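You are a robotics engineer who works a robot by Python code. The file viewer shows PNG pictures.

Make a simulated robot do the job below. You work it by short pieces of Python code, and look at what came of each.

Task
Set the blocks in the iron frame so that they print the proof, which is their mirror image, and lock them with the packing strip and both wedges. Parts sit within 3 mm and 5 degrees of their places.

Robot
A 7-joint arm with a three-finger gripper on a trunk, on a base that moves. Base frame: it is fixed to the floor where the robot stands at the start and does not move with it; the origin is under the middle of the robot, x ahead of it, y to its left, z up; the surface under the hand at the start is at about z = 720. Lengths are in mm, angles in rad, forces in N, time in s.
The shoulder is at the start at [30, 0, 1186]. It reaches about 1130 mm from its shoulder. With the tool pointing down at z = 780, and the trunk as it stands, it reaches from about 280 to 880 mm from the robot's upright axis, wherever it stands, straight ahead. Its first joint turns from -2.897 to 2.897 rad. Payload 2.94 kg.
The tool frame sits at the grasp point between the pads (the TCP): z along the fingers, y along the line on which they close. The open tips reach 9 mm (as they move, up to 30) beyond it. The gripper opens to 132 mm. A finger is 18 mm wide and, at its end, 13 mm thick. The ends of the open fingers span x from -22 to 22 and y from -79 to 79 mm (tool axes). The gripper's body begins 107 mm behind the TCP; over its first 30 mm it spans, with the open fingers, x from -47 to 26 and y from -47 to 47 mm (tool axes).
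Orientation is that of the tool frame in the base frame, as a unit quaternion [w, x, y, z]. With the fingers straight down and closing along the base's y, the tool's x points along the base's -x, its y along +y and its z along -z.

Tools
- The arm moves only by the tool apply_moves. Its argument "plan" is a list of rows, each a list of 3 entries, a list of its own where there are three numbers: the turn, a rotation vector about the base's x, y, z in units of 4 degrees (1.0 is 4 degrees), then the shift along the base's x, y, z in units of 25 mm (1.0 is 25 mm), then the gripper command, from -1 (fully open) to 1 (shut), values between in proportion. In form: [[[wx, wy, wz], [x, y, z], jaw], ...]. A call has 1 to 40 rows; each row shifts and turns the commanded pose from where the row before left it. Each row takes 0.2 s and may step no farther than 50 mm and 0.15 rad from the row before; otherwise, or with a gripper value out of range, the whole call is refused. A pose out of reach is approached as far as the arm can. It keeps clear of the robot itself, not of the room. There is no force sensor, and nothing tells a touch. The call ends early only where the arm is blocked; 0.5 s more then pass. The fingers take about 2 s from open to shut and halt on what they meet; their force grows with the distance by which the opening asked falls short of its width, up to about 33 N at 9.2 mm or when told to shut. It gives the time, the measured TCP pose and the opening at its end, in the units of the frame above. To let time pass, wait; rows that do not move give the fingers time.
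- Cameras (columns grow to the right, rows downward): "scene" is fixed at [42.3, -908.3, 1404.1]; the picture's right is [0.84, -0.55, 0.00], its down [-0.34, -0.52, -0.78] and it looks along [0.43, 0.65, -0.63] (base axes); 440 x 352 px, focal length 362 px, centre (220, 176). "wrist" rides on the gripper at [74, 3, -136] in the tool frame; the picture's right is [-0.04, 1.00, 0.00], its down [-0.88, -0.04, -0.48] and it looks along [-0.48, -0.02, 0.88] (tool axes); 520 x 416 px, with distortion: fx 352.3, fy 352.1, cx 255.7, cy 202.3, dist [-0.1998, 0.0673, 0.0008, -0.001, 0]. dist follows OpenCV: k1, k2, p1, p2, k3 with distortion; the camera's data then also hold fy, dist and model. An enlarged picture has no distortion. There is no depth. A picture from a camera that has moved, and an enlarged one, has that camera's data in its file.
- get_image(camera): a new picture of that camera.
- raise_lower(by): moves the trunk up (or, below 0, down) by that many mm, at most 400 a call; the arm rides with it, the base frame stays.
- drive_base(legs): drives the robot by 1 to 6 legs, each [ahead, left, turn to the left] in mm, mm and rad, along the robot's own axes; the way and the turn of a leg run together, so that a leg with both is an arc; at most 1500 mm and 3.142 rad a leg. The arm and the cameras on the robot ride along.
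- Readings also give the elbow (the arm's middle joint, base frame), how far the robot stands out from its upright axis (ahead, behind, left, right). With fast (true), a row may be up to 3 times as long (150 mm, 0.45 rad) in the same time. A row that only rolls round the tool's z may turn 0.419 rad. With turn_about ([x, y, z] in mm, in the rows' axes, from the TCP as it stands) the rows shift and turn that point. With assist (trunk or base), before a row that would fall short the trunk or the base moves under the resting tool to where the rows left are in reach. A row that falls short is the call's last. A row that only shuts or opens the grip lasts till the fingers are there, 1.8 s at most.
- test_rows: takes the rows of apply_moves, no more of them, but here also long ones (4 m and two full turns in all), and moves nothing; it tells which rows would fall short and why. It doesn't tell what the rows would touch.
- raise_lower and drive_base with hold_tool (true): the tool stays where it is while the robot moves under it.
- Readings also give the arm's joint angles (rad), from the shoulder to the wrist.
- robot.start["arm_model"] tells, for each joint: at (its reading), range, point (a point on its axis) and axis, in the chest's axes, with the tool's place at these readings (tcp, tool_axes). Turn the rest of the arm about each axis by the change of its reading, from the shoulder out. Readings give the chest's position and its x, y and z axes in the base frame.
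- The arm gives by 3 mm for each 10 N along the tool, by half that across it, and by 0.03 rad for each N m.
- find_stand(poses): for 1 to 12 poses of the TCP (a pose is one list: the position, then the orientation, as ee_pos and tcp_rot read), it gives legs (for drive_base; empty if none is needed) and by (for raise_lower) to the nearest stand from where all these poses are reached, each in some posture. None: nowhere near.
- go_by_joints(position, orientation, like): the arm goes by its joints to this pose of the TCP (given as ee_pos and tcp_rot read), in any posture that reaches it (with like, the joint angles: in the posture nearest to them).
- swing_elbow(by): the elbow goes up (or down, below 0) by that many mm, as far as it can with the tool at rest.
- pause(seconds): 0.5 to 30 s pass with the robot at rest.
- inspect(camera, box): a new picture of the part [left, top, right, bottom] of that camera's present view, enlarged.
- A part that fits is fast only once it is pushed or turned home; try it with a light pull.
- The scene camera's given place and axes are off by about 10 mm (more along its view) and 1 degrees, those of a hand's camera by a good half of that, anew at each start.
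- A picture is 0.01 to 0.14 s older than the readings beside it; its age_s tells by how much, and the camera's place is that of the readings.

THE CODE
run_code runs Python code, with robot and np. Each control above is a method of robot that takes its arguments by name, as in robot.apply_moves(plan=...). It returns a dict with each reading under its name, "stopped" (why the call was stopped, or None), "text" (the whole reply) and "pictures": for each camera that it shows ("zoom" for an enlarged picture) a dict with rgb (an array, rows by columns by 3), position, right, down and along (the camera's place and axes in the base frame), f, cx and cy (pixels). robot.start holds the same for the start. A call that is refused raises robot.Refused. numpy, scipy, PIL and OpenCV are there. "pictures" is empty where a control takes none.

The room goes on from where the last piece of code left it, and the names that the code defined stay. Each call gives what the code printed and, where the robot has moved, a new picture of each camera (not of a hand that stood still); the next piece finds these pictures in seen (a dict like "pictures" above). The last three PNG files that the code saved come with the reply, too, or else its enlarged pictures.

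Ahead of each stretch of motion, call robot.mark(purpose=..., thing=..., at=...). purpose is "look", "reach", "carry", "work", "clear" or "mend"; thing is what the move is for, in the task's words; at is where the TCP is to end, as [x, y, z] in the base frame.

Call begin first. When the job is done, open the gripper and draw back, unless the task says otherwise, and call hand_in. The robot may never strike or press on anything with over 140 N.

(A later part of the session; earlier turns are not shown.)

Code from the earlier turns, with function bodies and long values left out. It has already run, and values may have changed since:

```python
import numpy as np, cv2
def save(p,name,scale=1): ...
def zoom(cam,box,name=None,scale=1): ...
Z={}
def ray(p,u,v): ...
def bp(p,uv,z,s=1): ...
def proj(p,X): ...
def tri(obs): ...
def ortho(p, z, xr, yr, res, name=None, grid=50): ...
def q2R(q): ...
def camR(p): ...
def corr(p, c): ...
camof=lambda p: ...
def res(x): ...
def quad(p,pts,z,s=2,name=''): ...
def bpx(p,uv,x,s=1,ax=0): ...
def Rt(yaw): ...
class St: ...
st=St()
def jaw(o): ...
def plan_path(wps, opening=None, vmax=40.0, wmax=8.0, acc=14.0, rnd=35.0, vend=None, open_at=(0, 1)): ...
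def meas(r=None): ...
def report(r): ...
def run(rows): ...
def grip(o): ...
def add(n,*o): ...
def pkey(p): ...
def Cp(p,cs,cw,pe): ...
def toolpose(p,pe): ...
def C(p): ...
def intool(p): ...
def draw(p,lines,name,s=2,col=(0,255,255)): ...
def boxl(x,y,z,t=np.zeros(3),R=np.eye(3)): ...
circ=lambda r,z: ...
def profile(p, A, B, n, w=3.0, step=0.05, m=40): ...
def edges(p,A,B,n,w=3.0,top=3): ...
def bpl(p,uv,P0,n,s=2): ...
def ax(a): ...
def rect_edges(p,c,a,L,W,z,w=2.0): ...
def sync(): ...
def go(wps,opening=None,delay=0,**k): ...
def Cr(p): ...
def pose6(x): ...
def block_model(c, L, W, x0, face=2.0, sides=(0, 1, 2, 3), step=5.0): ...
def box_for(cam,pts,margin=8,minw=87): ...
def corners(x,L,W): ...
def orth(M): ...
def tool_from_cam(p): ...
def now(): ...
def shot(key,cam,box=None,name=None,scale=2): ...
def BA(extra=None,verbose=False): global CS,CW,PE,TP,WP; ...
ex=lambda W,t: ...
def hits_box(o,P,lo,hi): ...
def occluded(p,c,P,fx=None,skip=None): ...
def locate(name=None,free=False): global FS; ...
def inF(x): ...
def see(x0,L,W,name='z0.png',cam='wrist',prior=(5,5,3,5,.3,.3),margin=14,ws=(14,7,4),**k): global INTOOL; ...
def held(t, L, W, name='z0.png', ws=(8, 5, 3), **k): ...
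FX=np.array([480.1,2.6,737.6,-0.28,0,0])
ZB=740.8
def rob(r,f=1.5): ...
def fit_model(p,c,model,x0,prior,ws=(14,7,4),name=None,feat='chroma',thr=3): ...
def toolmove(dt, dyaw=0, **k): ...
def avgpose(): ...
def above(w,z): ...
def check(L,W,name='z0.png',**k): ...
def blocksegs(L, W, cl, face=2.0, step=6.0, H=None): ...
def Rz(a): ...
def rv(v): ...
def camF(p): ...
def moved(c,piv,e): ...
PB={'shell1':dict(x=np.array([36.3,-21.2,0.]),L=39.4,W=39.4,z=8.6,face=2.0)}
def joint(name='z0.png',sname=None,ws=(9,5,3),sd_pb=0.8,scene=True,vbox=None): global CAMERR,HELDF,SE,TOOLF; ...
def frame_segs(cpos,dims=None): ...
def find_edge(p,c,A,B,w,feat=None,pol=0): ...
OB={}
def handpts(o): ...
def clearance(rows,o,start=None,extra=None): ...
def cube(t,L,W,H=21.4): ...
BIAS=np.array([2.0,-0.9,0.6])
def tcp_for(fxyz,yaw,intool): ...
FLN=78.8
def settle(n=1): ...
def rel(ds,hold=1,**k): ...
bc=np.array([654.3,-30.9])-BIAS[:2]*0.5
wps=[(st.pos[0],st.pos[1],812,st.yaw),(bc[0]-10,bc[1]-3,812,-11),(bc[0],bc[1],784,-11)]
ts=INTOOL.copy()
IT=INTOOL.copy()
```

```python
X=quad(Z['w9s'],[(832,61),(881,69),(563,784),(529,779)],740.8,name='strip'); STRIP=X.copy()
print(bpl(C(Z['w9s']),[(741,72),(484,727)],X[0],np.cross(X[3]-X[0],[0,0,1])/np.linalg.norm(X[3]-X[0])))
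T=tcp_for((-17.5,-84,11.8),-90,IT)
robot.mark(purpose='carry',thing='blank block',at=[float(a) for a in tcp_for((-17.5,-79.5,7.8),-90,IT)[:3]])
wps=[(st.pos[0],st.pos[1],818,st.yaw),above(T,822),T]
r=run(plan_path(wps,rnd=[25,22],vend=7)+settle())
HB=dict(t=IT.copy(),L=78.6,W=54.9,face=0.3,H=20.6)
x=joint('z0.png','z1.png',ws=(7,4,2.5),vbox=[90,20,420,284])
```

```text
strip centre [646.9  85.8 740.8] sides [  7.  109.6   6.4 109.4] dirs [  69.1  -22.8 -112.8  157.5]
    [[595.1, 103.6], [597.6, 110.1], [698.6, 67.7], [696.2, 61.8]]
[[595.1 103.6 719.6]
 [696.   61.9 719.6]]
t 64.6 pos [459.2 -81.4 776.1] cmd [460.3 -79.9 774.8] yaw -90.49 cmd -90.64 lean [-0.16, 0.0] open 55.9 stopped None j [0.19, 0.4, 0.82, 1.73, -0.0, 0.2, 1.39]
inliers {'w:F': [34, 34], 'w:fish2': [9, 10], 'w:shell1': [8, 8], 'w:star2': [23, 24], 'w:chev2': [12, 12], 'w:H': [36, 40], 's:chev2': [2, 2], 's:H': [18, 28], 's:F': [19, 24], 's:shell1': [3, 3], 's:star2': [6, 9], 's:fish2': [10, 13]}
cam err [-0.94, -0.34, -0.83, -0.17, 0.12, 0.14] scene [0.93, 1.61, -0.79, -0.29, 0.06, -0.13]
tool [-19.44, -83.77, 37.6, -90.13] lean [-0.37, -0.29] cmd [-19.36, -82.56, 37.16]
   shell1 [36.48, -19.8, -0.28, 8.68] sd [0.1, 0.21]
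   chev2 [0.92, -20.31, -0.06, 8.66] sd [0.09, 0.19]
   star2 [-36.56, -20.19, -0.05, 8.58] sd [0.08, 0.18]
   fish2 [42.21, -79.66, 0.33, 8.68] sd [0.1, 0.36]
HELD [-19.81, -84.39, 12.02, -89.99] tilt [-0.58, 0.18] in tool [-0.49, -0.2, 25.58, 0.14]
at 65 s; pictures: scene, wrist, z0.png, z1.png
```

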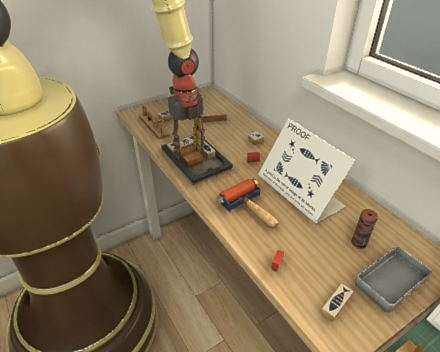

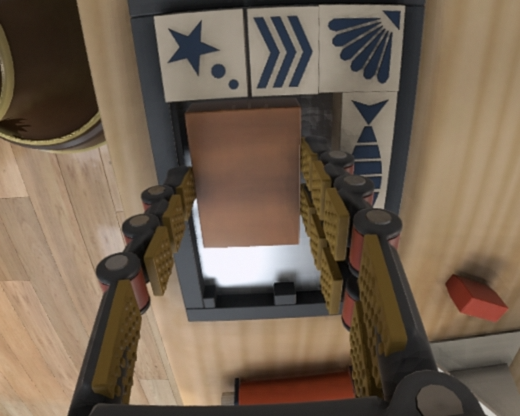

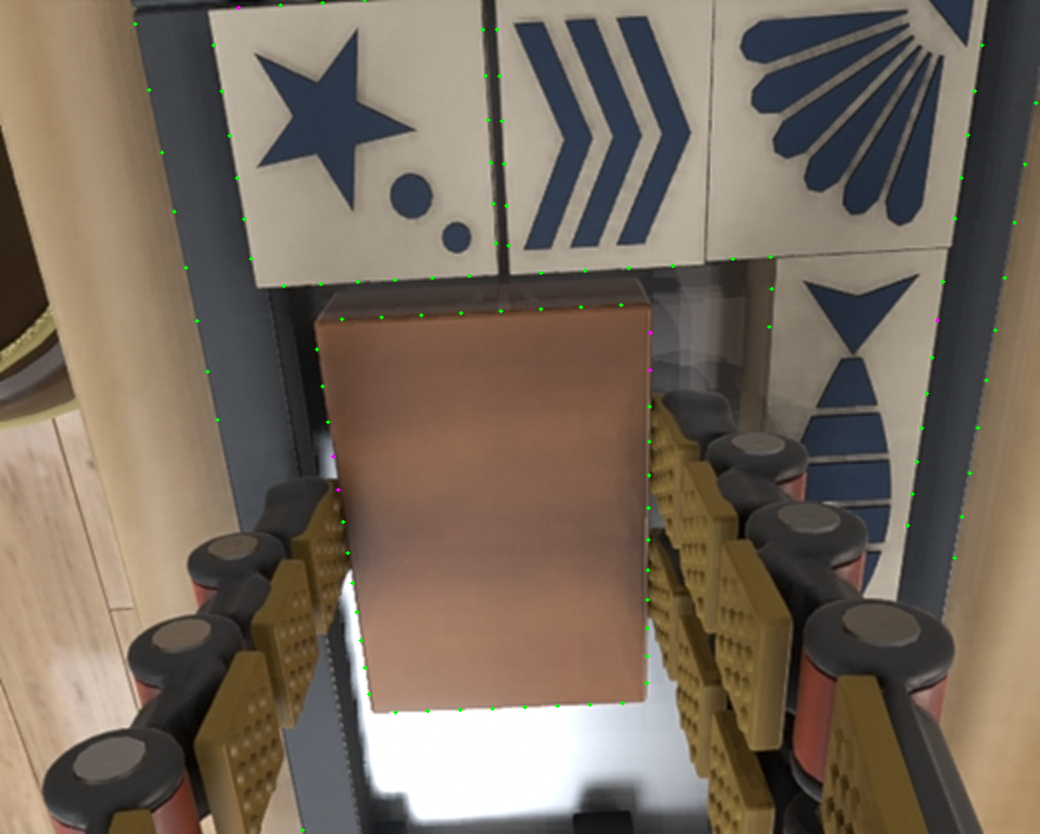

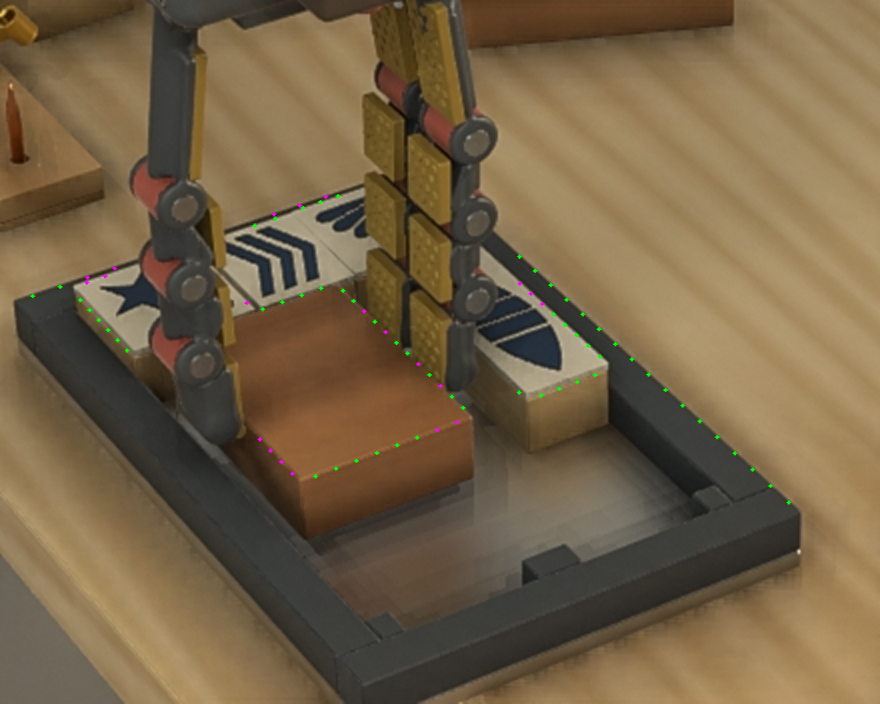

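```python
r=rel([(2.8,5.6,-3.7,0)],vmax=3.5,acc=3)
x=joint(None,None,ws=(7,4,2.5),scene=False)
```

```text
t 65.7 pos [464.5 -76.3 771.2] cmd [463.2 -74.3 771.1] yaw -90.49 cmd -90.64 lean [-0.24, -0.08] open 55.9 stopped None j [0.17, 0.41, 0.82, 1.72, -0.0, 0.2, 1.41]
inliers {'w:F': [33, 33], 'w:shell1': [14, 14], 'w:star2': [18, 20], 'w:chev2': [9, 10], 'w:H': [31, 32], 'w:fish2': [8, 8]}
cam err [-0.15, 0.05, -0.77, -0.04, -0.01, 0.01] scene [0.93, 1.61, -0.79, -0.29, 0.06, -0.13]
tool [-14.81, -78.38, 33.87, -90.14] lean [-0.36, -0.16] cmd [-16.56, -76.96, 33.46]
   shell1 [36.68, -20.36, 0.49, 8.61] sd [0.11, 0.27]
   chev2 [0.88, -19.94, -0.3, 8.6] sd [0.1, 0.26]
   star2 [-36.44, -19.51, 0.07, 8.51] sd [0.09, 0.25]
   fish2 [42.06, -79.66, 0.08, 8.61] sd [0.13, 0.8]
HELD [-15.08, -79.2, 8.1, -90.16] tilt [0.05, -0.07] in tool [-0.75, -0.11, 25.77, -0.02]
at 66 s; pictures: scene, wrist, 456_zoom.png, 457_zoom.png, 458_zoom.png
```

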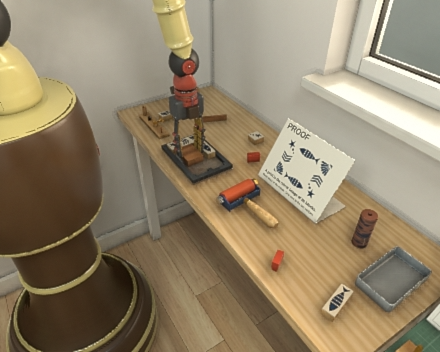

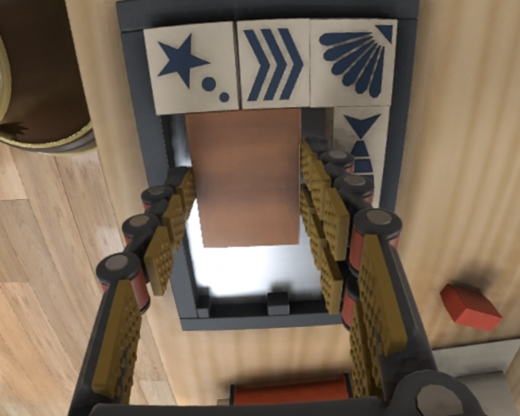

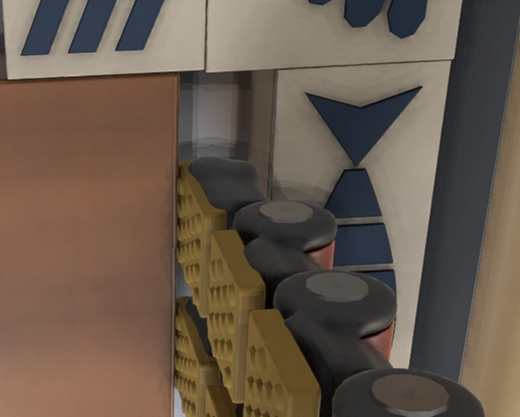

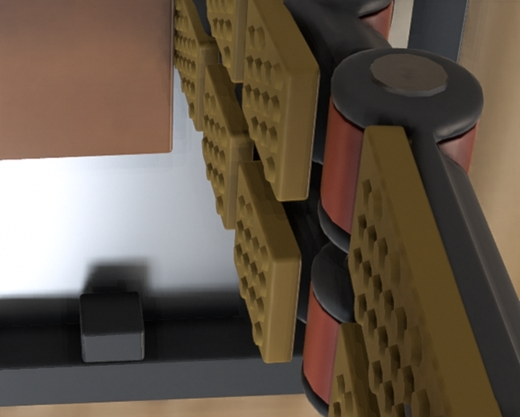

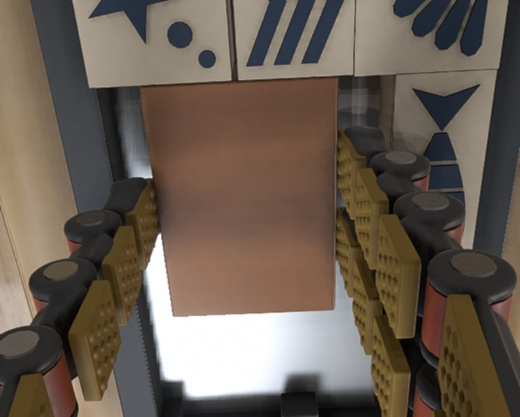

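```python
robot.mark(purpose='clear',thing='blank block',at=[463,-74,810])
r=grip(60.5)
PB['blank']=dict(x=np.array([-15.1,-79.2,0]),L=54.9,W=78.6,z=7.8,face=0.3,H=20.6); HB=None
PB['shell1']['x']=np.array([36.45,-19.9,0]); PB['star2']['x']=np.array([-36.4,-19.7,0]); PB['chev2']['x']=np.array([1.0,-19.9,0]); PB['fish2']['x']=np.array([42.2,-79.4,0])
X=quad(Z['g'],[(463,146),(609,241),(371,565),(219,457)],ZB,name='fish1'); f1=X.mean(0)
OB['tray']=((535,-770,719),(715,-655,765)); OB['cyl']=((600,-635,719),(655,-580,830))
wps=[(st.pos[0],st.pos[1],835,st.yaw),(455,-400,850,-20),(f1[0]-3,f1[1]+15,825,14.2),(f1[0]-1,f1[1],786,14.2)]
rows=plan_path(wps,rnd=[30,60,25],vmax=46,wmax=8); clearance(rows,56); print(len(rows))
print(robot.test_rows(plan=rows+[[[0,0,0],[0,0,-1],0.3]])['text'])
```

```text
t 66.7 pos [464.5 -76.2 771.3] cmd [463.2 -74.3 771.1] yaw -90.49 cmd -90.64 lean [-0.24, -0.08] open 59.8 stopped None j [0.17, 0.41, 0.82, 1.72, -0.0, 0.2, 1.41]
fish1 centre [ 469.3 -695.7  740.8] sides [27.  79.4 27.2 79.5] dirs [ -76.1 -165.9  104.    13.9]
    [[504.6, -673.0], [511.1, -699.1], [434.1, -718.5], [427.5, -692.1]]
{'roller': (22.9, [460.0, -517.0, 840.0])}
21
every row is in reach
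at 67 s; pictures: scene, wrist
```

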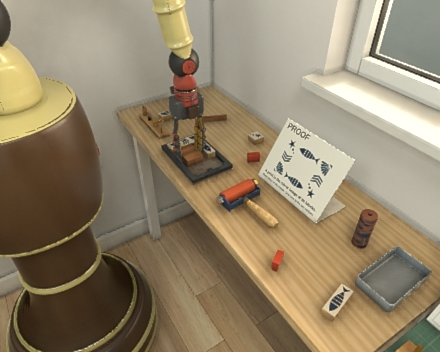

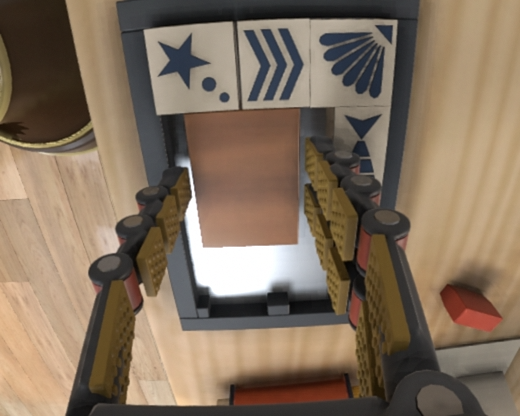

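```python
robot.mark(purpose='reach',thing='fish block',at=[float(f1[0]),float(f1[1]),766])
r=go(wps,rnd=[30,60,25],vmax=46,wmax=8,opening=40,delay=5)
x=see([f1[0],f1[1],ZB,14],FLN,27.4,prior=(6,6,1.5,5,.2,.2),ws=(24,9,3))
```

```text
t 71.4 pos [ 470.  -698.6  788.2] cmd [ 468.3 -695.7  786. ] yaw 14.02 cmd 14.20 lean [0.2, 0.26] open 39.8 stopped None j [1.01, 1.29, 0.2, 0.61, 0.0, 1.04, -1.26]
seen [468.96, -696.1, 741.83, 13.94, -0.02, 0.07] (38, 38) in tool [0.37, 1.22, 46.42, -0.25]
at 71 s; pictures: scene, wrist, z0.png
```

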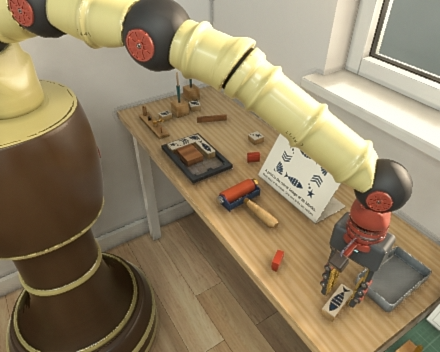

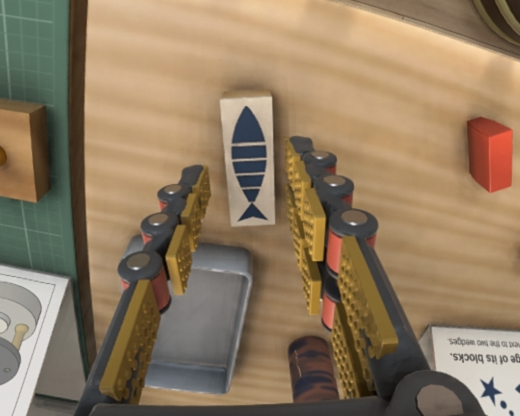

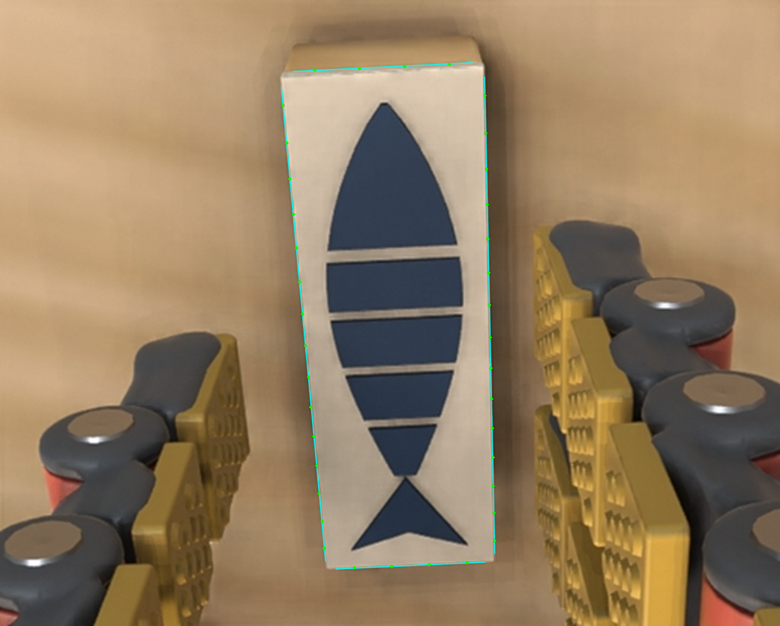

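```python
ts=INTOOL.copy(); shot('w10w','wrist',[430,105,520,205],'z1.png')
r=toolmove((ts[0],ts[1],ts[2]-26.2),ts[3],vmax=12,acc=5)
r=grip(23.0)
x=held([0,0,26,0],FLN,27.4,ws=(12,6,3)); IT=INTOOL.copy()
```

```text
t 73.6 pos [ 469.2 -696.3  767.2] cmd [ 467.6 -694.6  765.8] yaw 14.02 cmd 13.95 lean [0.21, 0.14] open 39.8 stopped None j [1.01, 1.31, 0.2, 0.6, 0.0, 1.02, -1.26]
t 74.6 pos [ 469.9 -695.5  767.5] cmd [ 467.6 -694.6  765.8] yaw 14.02 cmd 13.95 lean [0.09, 0.24] open 27.6 stopped None j [1.01, 1.31, 0.2, 0.6, 0.0, 1.02, -1.26]
seen [470.24, -694.6, 741.62, 13.93, 0.12, -0.02] (38, 38) in tool [0.58, -0.06, 26.5, -0.16]
at 75 s; pictures: scene, wrist, z1.png, z0.png
```

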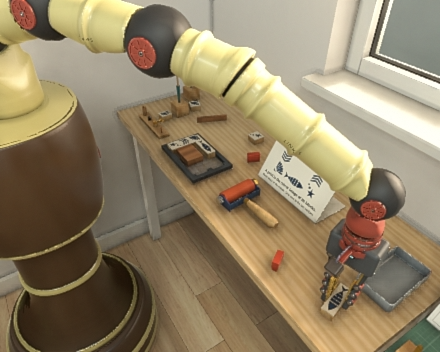

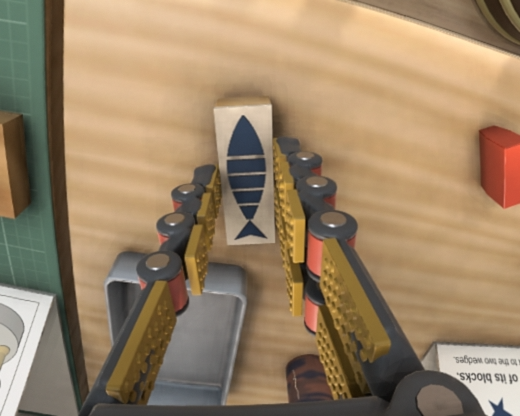

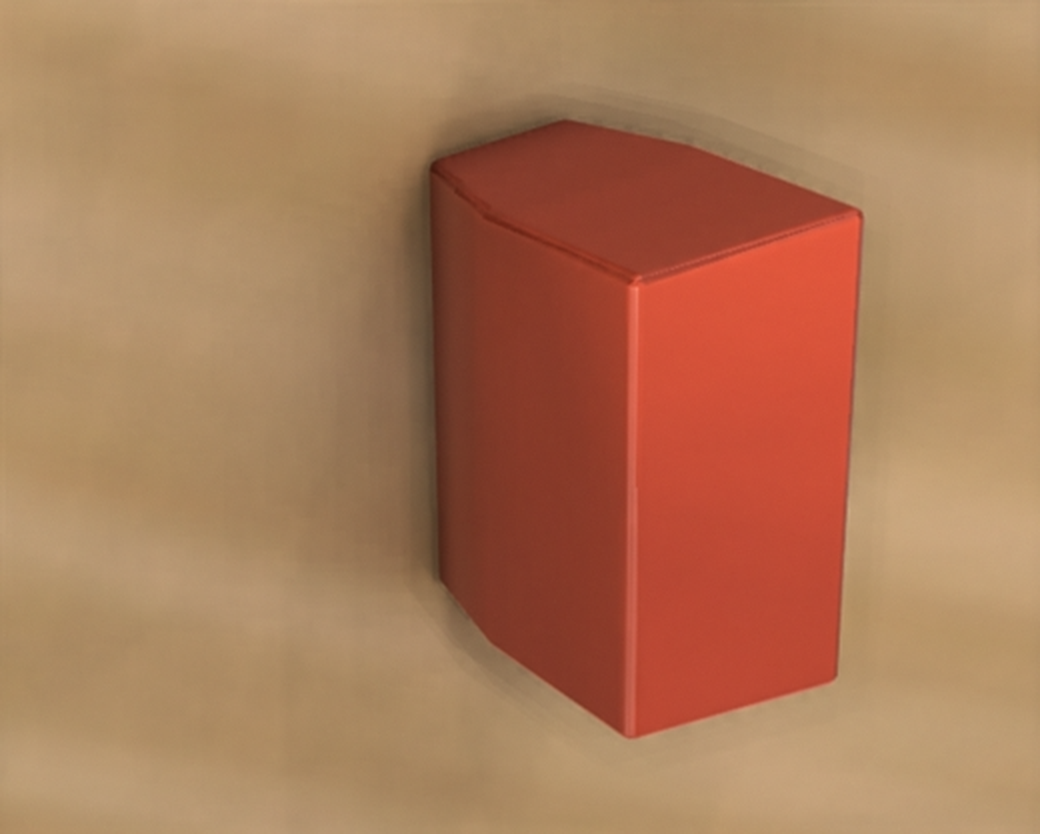

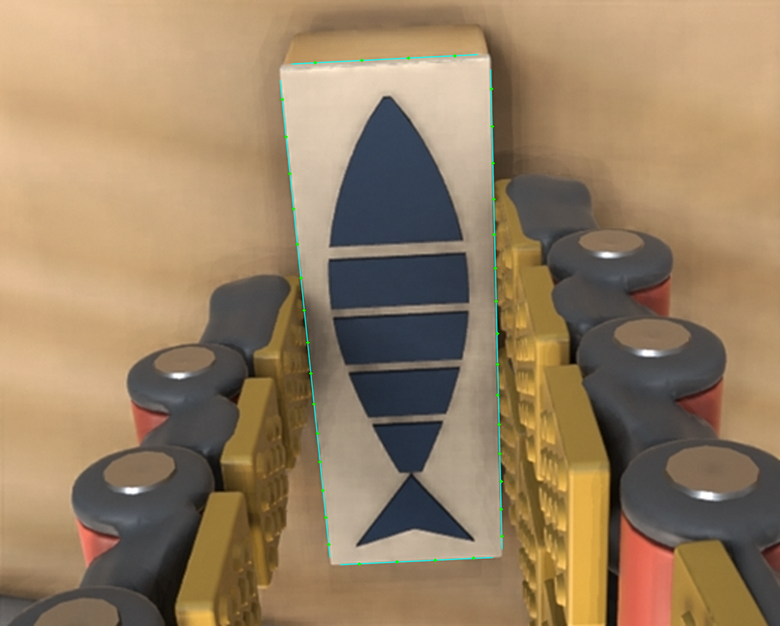

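```python
BIAS=np.array([1.8,-1.2,0.5])
T=tcp_for((-61.5,-83.0,25.2),-90,IT)
robot.mark(purpose='carry',thing='fish block',at=[float(a) for a in tcp_for((-42,-79.5,13.5),-90,IT)[:3]])
wps=[(st.pos[0],st.pos[1]+5,845,st.yaw),(425,-330,862,-50),above(T,828),T]
rows=plan_path(wps,rnd=[35,60,22],vend=7,vmax=44); clearance(rows,28,extra=cube(IT,FLN,27.4))
r=run(rows+settle())
HB=dict(t=IT.copy(),L=FLN,W=27.4,face=2.0)
x=joint('z0.png','z1.png',ws=(7,4,2.5),vbox=[130,20,460,284])
```

```text
{'roller': (16.9, [422.0, -229.0, 848.0]), 'tray': (26.4, [468.0, -693.0, 794.0])}
t 79.8 pos [416.6 -80.7 790.7] cmd [416.4 -79.5 788.8] yaw -90.32 cmd -90.42 lean [-0.16, 0.16] open 27.6 stopped None j [0.21, 0.28, 0.87, 1.83, 0.02, 0.17, 1.34]
inliers {'w:H': [31, 32], 'w:F': [30, 30], 'w:blank': [15, 15], 'w:fish2': [27, 27], 'w:shell1': [13, 13], 'w:star2': [15, 15], 'w:chev2': [6, 6], 's:H': [16, 17], 's:F': [23, 26], 's:shell1': [5, 11], 's:star2': [1, 1], 's:blank': [13, 21], 's:fish2': [16, 28]}
cam err [-0.29, 0.78, 0.4, -0.08, 0.21, 0.03] scene [1.21, 1.85, -1.2, -0.28, 0.01, -0.14]
tool [-61.95, -83.33, 52.08, -90.0] lean [-0.44, 0.08] cmd [-63.25, -82.39, 51.2]
   shell1 [36.51, -19.99, 0.01, 8.69] sd [0.11, 0.22]
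   chev2 [1.52, -19.9, -0.2, 8.6] sd [0.09, 0.8]
   star2 [-36.27, -19.36, -0.05, 8.68] sd [0.07, 0.23]
   fish2 [42.5, -79.61, -0.02, 8.58] sd [0.09, 0.23]
   blank [-15.48, -78.42, -0.08, 7.89] sd [0.08, 0.35]
HELD [-62.22, -82.82, 25.58, -90.17] tilt [-0.19, -0.22] in tool [0.48, -0.08, 26.5, -0.17]
at 80 s; pictures: scene, wrist, z0.png, z1.png
```

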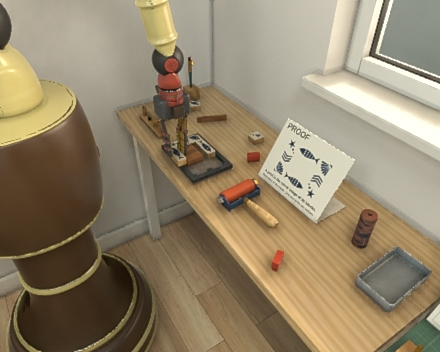

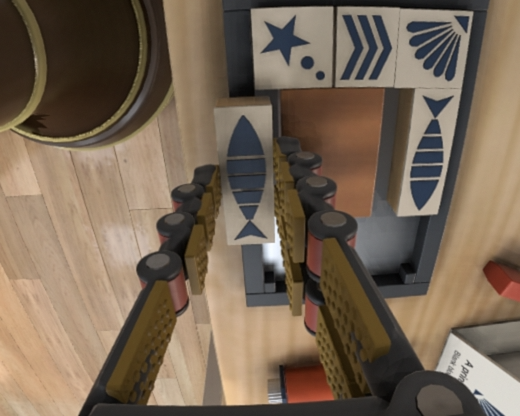

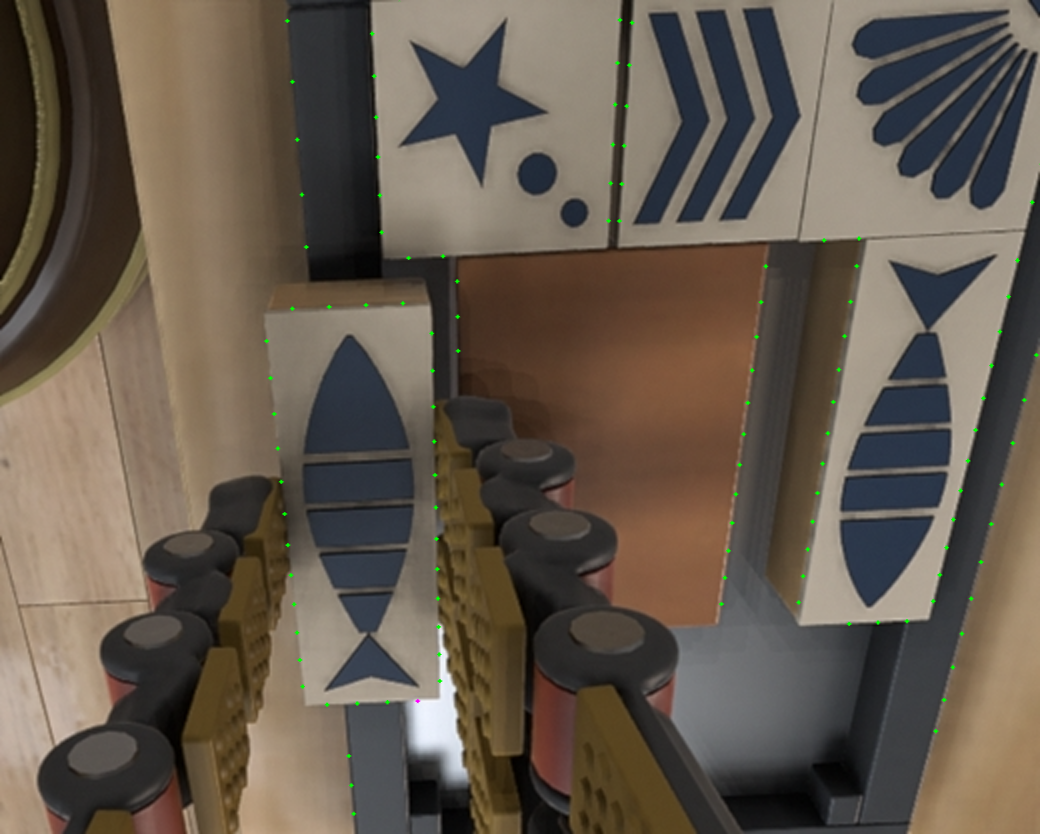

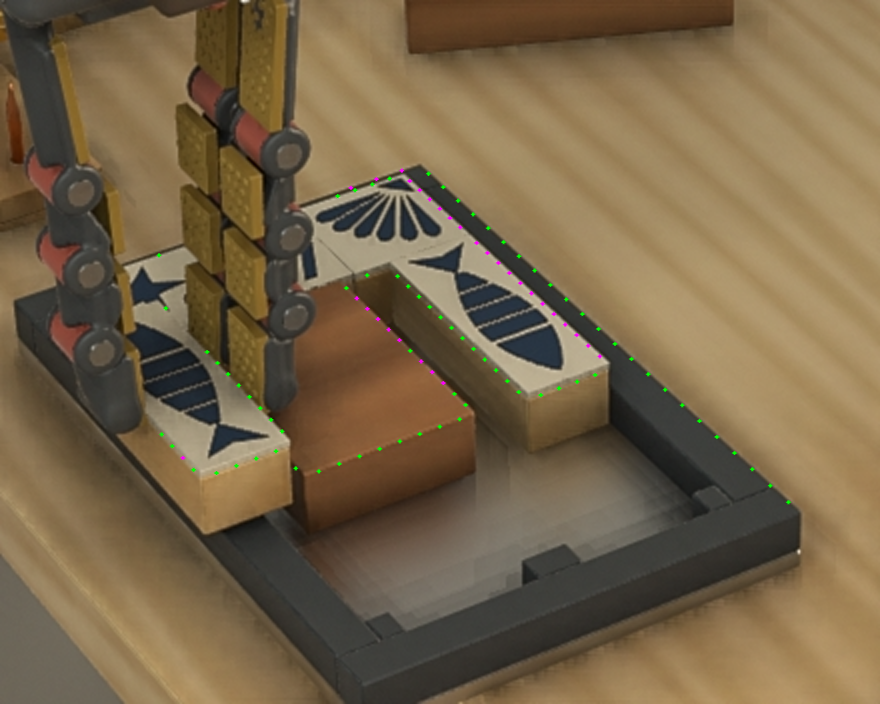

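```python
shot('w11','wrist',[340,55,430,127],'z0.png')
```

```text
at 80 s; pictures: z0.png
```

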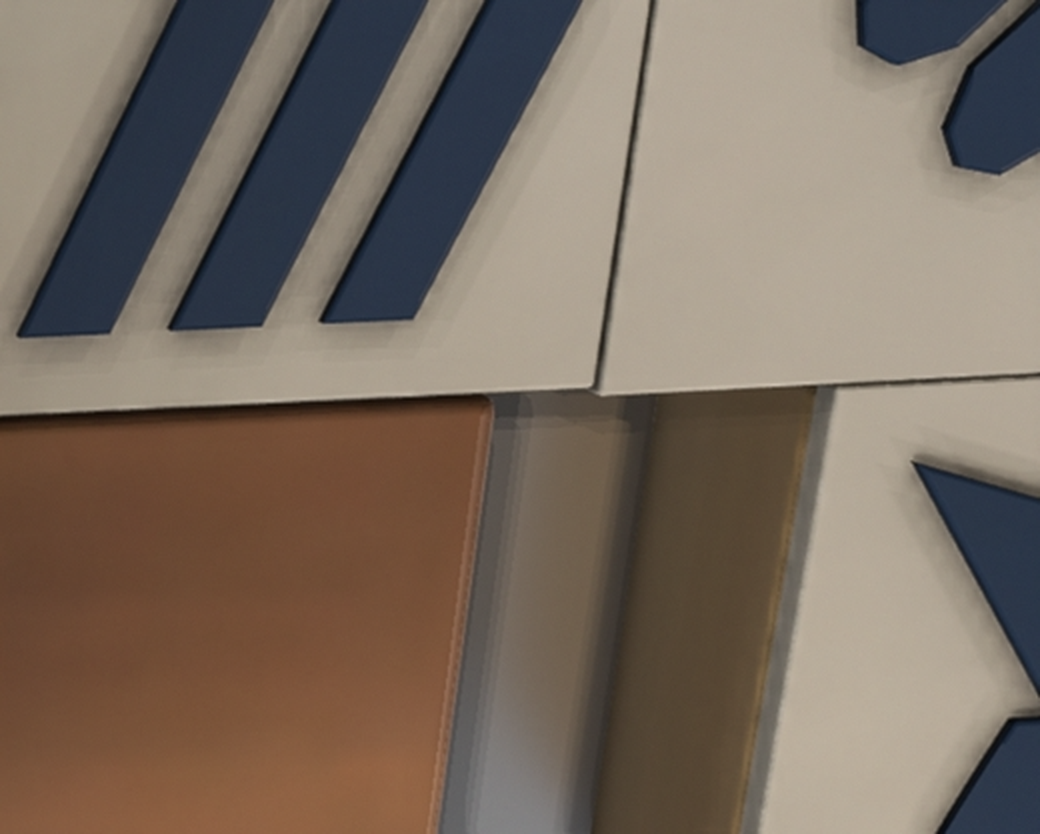

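```python
r=rel([(5,2.3,-1.2),(11,0.7,-1.2),(21.4,1.4,-1.2)],vmax=4,acc=3,rnd=2)
PB['blank']['x']=np.array([0.5,-79.5,0])
x=joint('z0.png',None,ws=(9,4,2.5),vbox=[130,20,460,284],scene=False,sd_pb=1.2)
```

```text
t 81.6 pos [435.  -78.9 789.2] cmd [437.9 -78.2 787.6] yaw -90.16 cmd -90.42 lean [-0.81, 0.16] open 28.0 stopped None j [0.2, 0.31, 0.85, 1.78, 0.01, 0.21, 1.37]
inliers {'w:H': [30, 32], 'w:F': [4, 13], 'w:shell1': [9, 10], 'w:fish2': [3, 4], 'w:star2': [6, 6], 'w:chev2': [3, 5], 'w:blank': [3, 3]}
cam err [-1.31, -0.67, 1.8, -0.06, -0.01, -0.53] scene [1.21, 1.85, -1.2, -0.28, 0.01, -0.14]
tool [-44.72, -80.79, 51.91, -90.35] lean [-0.77, 0.1] cmd [-41.85, -80.99, 50.0]
   shell1 [38.28, -20.82, -1.92, 8.61] sd [0.17, 0.42]
   chev2 [1.95, -18.73, -0.76, 8.6] sd [0.31, 0.39]
   star2 [-37.94, -20.06, -0.54, 8.6] sd [0.31, 0.34]
   fish2 [42.08, -79.62, 0.78, 8.6] sd [0.18, 1.2]
   blank [-0.97, -79.53, 0.25, 7.8] sd [0.44, 0.4]
HELD [-45.18, -80.07, 25.63, -89.99] tilt [1.22, -0.37] in tool [0.67, -0.11, 26.29, 0.37]
at 82 s; pictures: scene, wrist, z0.png
```

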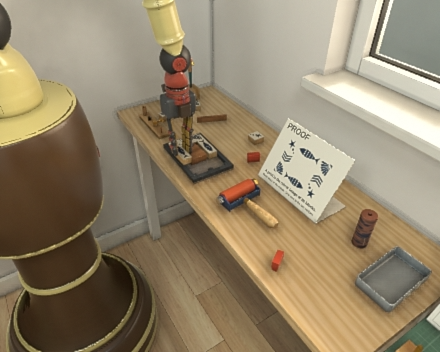

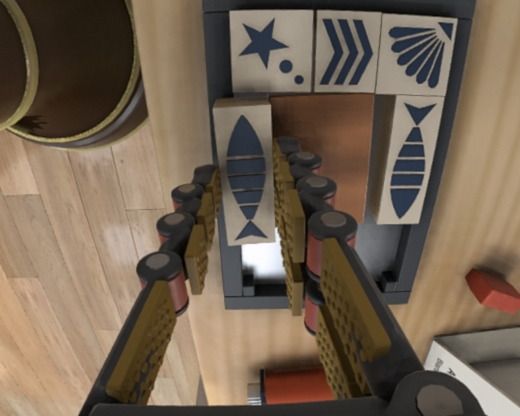

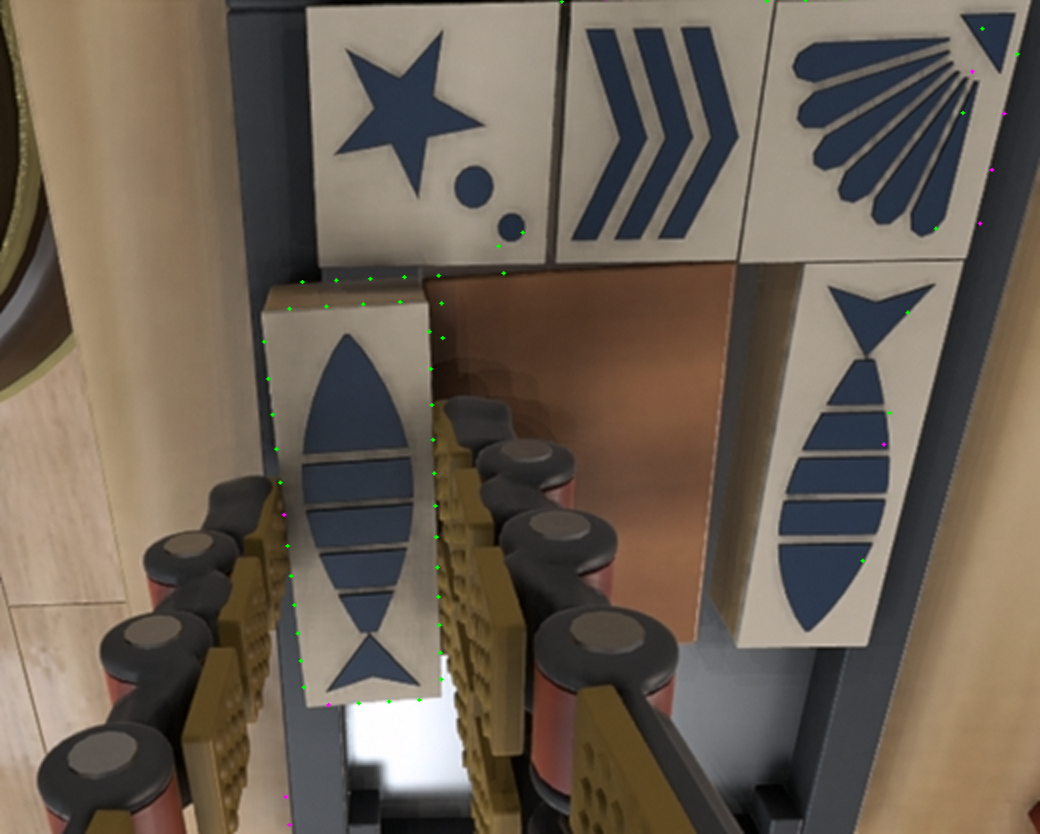

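```python
shot('w12','wrist',[330,55,420,127],'z0.png')
shot('s12','scene',[155,118,245,190],'z1.png')
shot('w12b','wrist',[320,0,480,128],'z2.png')
```

```text
at 82 s; pictures: z0.png, z1.png, z2.png
```

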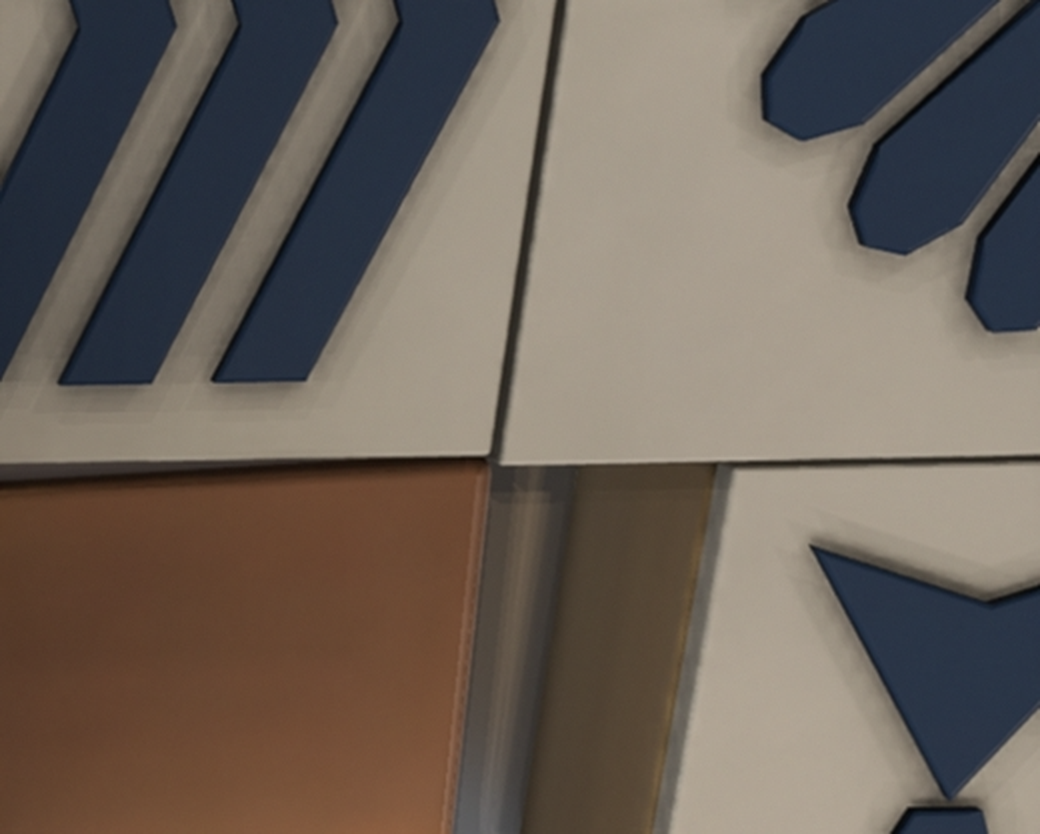

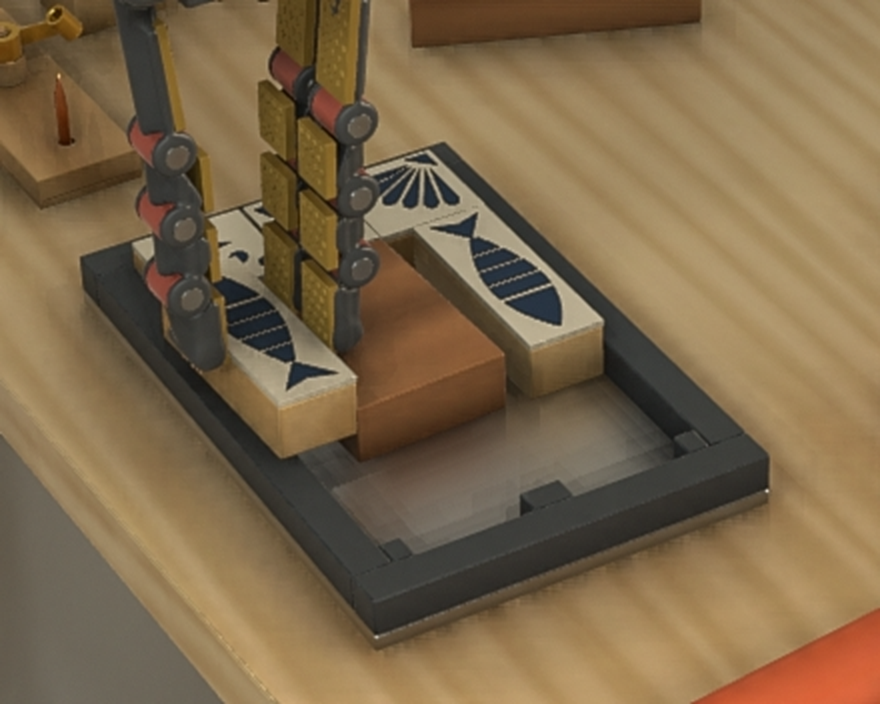

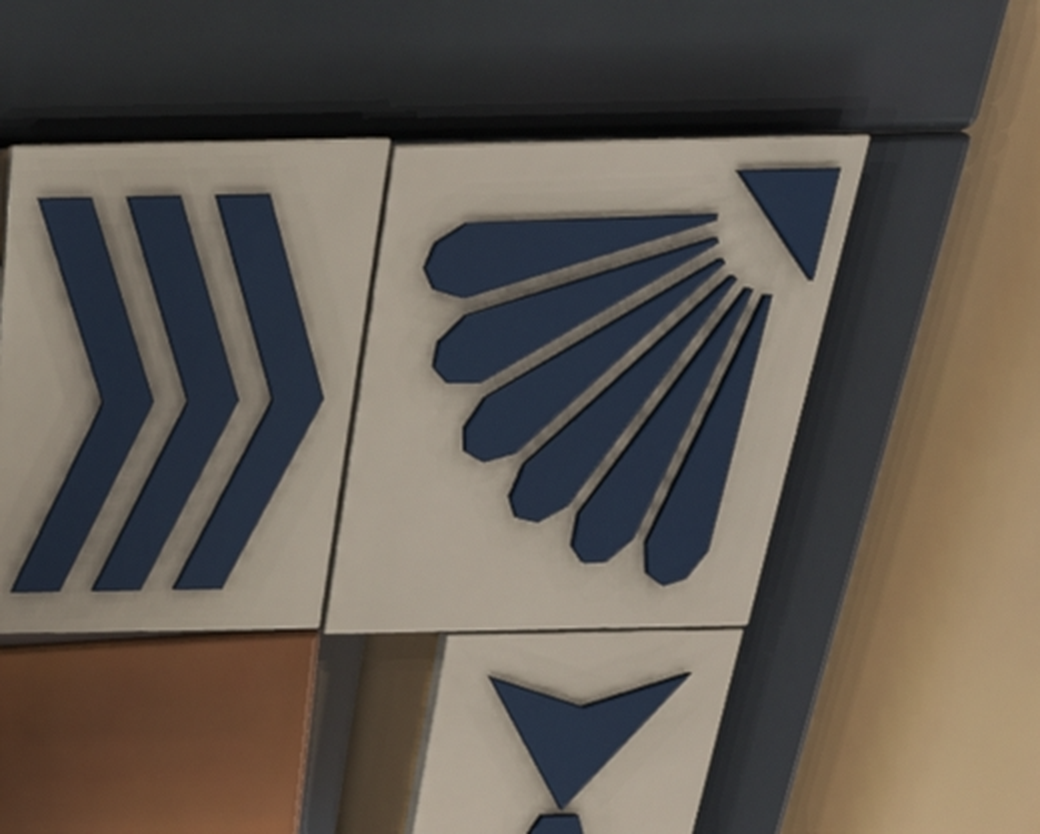

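```python
FX0=FX.copy()
A_=bp(Cr(Z['c']),[(66,211),(449,84),(805,409),(393,571)],FX[2],2); B_=bp(Cr(Z['s12']),[(80,259),(443,143),(769,457),(372,603)],FX[2],2); print(B_-A_)
def rigid(A,B):
    a,b=A[:,:2].mean(0),B[:,:2].mean(0); H=(A[:,:2]-a).T@(B[:,:2]-b); th=np.degrees(np.arctan2(H[0,1]-H[1,0],H[0,0]+H[1,1])); return a,b,th
a,b,th=rigid(A_,B_); print(b-a,th)
FX[:2]=b+Rz(th)[:2,:2]@(FX0[:2]-a); FX[3]=FX0[3]+th; print(np.round(FX,2).tolist())
PB['shell1']['x']=np.array([36.4,-20.1,0]); PB['star2']['x']=np.array([-36.4,-19.7,0]); PB['chev2']['x']=np.array([0.8,-19.7,0]); PB['fish2']['x']=np.array([42.2,-79.5,0]); PB['blank']['x']=np.array([-10.0,-80,2.2])
SE=np.zeros(6)
x=joint('z0.png','z1.png',ws=(9,4,2.5),vbox=[130,20,460,284],sd_pb=.6)
```

```text
[[ 7.3  1.5  0. ]
 [ 7.2 -0.9  0. ]
 [ 1.7 -2.4  0. ]
 [ 1.3  1.8  0. ]]
[4.4 0. ] -1.4986152258592889
[486.88, 2.57, 737.6, -1.78, 0.0, 0.0]
inliers {'w:H': [30, 32], 'w:F': [35, 35], 'w:fish2': [23, 23], 'w:shell1': [14, 14], 'w:star2': [19, 24], 'w:chev2': [10, 10], 'w:blank': [14, 14], 's:chev2': [1, 1], 's:H': [19, 19], 's:F': [25, 26], 's:shell1': [0, 8], 's:star2': [0, 2], 's:blank': [18, 19], 's:fish2': [16, 28]}
cam err [-1.03, -1.71, -0.45, -0.01, 0.18, 0.13] scene [-0.34, 0.23, -0.21, -0.05, 0.01, 0.04]
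tool [-49.11, -83.12, 49.67, -88.19] lean [-0.96, 0.13] cmd [-46.49, -82.23, 50.0]
   shell1 [36.55, -20.08, 0.1, 8.69] sd [0.11, 0.18]
   chev2 [1.1, -19.28, 0.03, 8.59] sd [0.09, 0.18]
   star2 [-36.49, -19.63, -0.04, 8.68] sd [0.07, 0.18]
   fish2 [42.26, -79.71, 0.03, 8.69] sd [0.09, 0.32]
   blank [-9.56, -79.78, 2.44, 8.0] sd [0.08, 0.18]
HELD [-49.71, -82.58, 22.89, -87.84] tilt [0.91, -0.23] in tool [0.49, -0.14, 26.79, 0.35]
at 82 s; pictures: z0.png, z1.png
```

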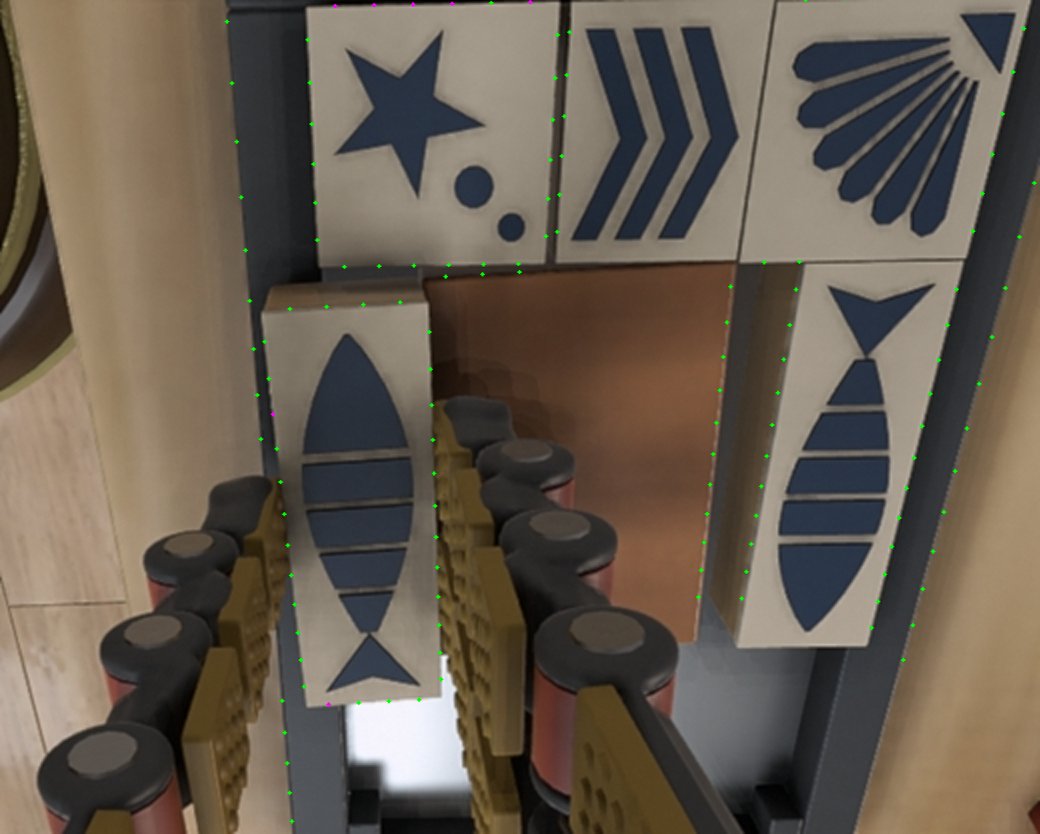

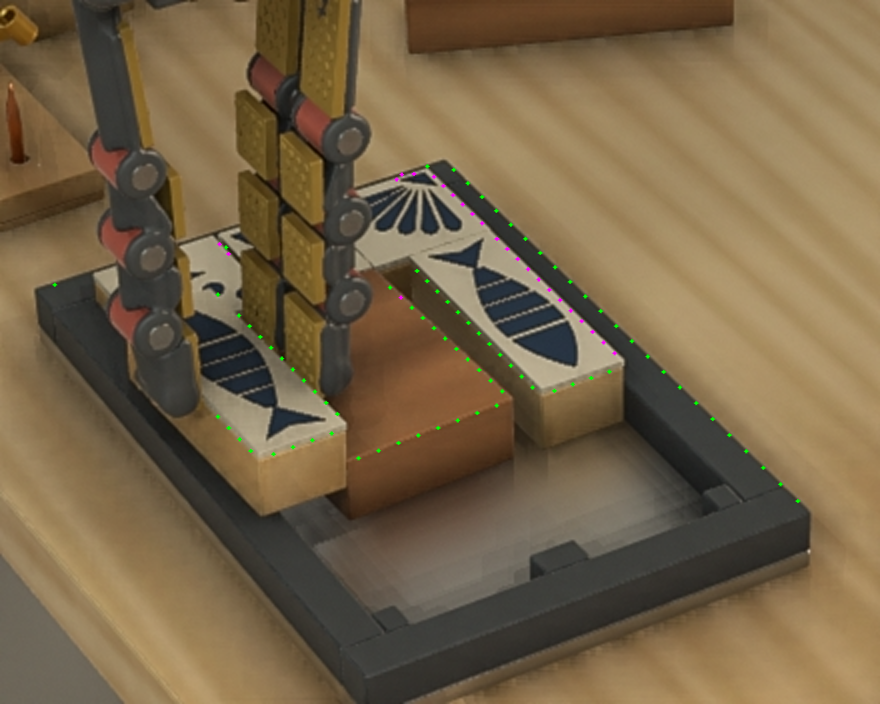

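```python
robot.mark(purpose='mend',thing='shell block (push home behind the far fish)',at=[float(a) for a in st.pos+pose6(FX)[1]@[88,-75,0]])
r=rel([(-7,0,3,0),(-4,-8,15,-0.5),(87.5,-81,15,-1.7),(87.5,-81,0.8,-1.7)],vmax=22,acc=8,rnd=[4,10,10],vend=5)
x=joint('z0.png',None,ws=(9,4,2.5),vbox=[40,0,400,288],sd_pb=.4)
```

```text
t 84.1 pos [ 524.7 -164.7  788.6] cmd [ 522.8 -161.9  788.4] yaw -91.94 cmd -92.12 lean [0.08, -0.08] open 28.0 stopped None j [0.32, 0.47, 0.74, 1.55, 0.0, 0.37, 1.28]
inliers {'w:F': [26, 26], 'w:H': [29, 32], 'w:fish2': [16, 16], 'w:blank': [21, 21], 's:chev2': [9, 10], 's:F': [3, 7], 's:shell1': [13, 13], 's:star2': [23, 24], 's:blank': [33, 36], 's:fish2': [12, 16], 's:H': [17, 19]}
cam err [-1.31, 0.5, 0.16, -0.19, 0.27, 0.24] scene [0.49, 1.1, -1.36, -0.08, 0.05, 0.01]
tool [42.28, -165.6, 50.16, -90.02] lean [-0.23, -0.21] cmd [41.01, -163.23, 50.8]
   shell1 [36.91, -20.03, 0.39, 8.65] sd [0.2, 0.28]
   chev2 [0.83, -19.39, 0.16, 8.56] sd [0.19, 0.28]
   star2 [-36.26, -19.64, -0.09, 8.64] sd [0.18, 0.26]
   fish2 [42.35, -79.6, 0.09, 8.6] sd [0.09, 0.18]
   blank [-8.95, -80.75, 3.45, 7.85] sd [0.08, 0.14]
HELD [42.15, -165.18, 23.6, -89.93] tilt [-0.17, 0.12] in tool [0.52, -0.02, 26.55, 0.09]
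at 84 s; pictures: scene, wrist, z0.png
```

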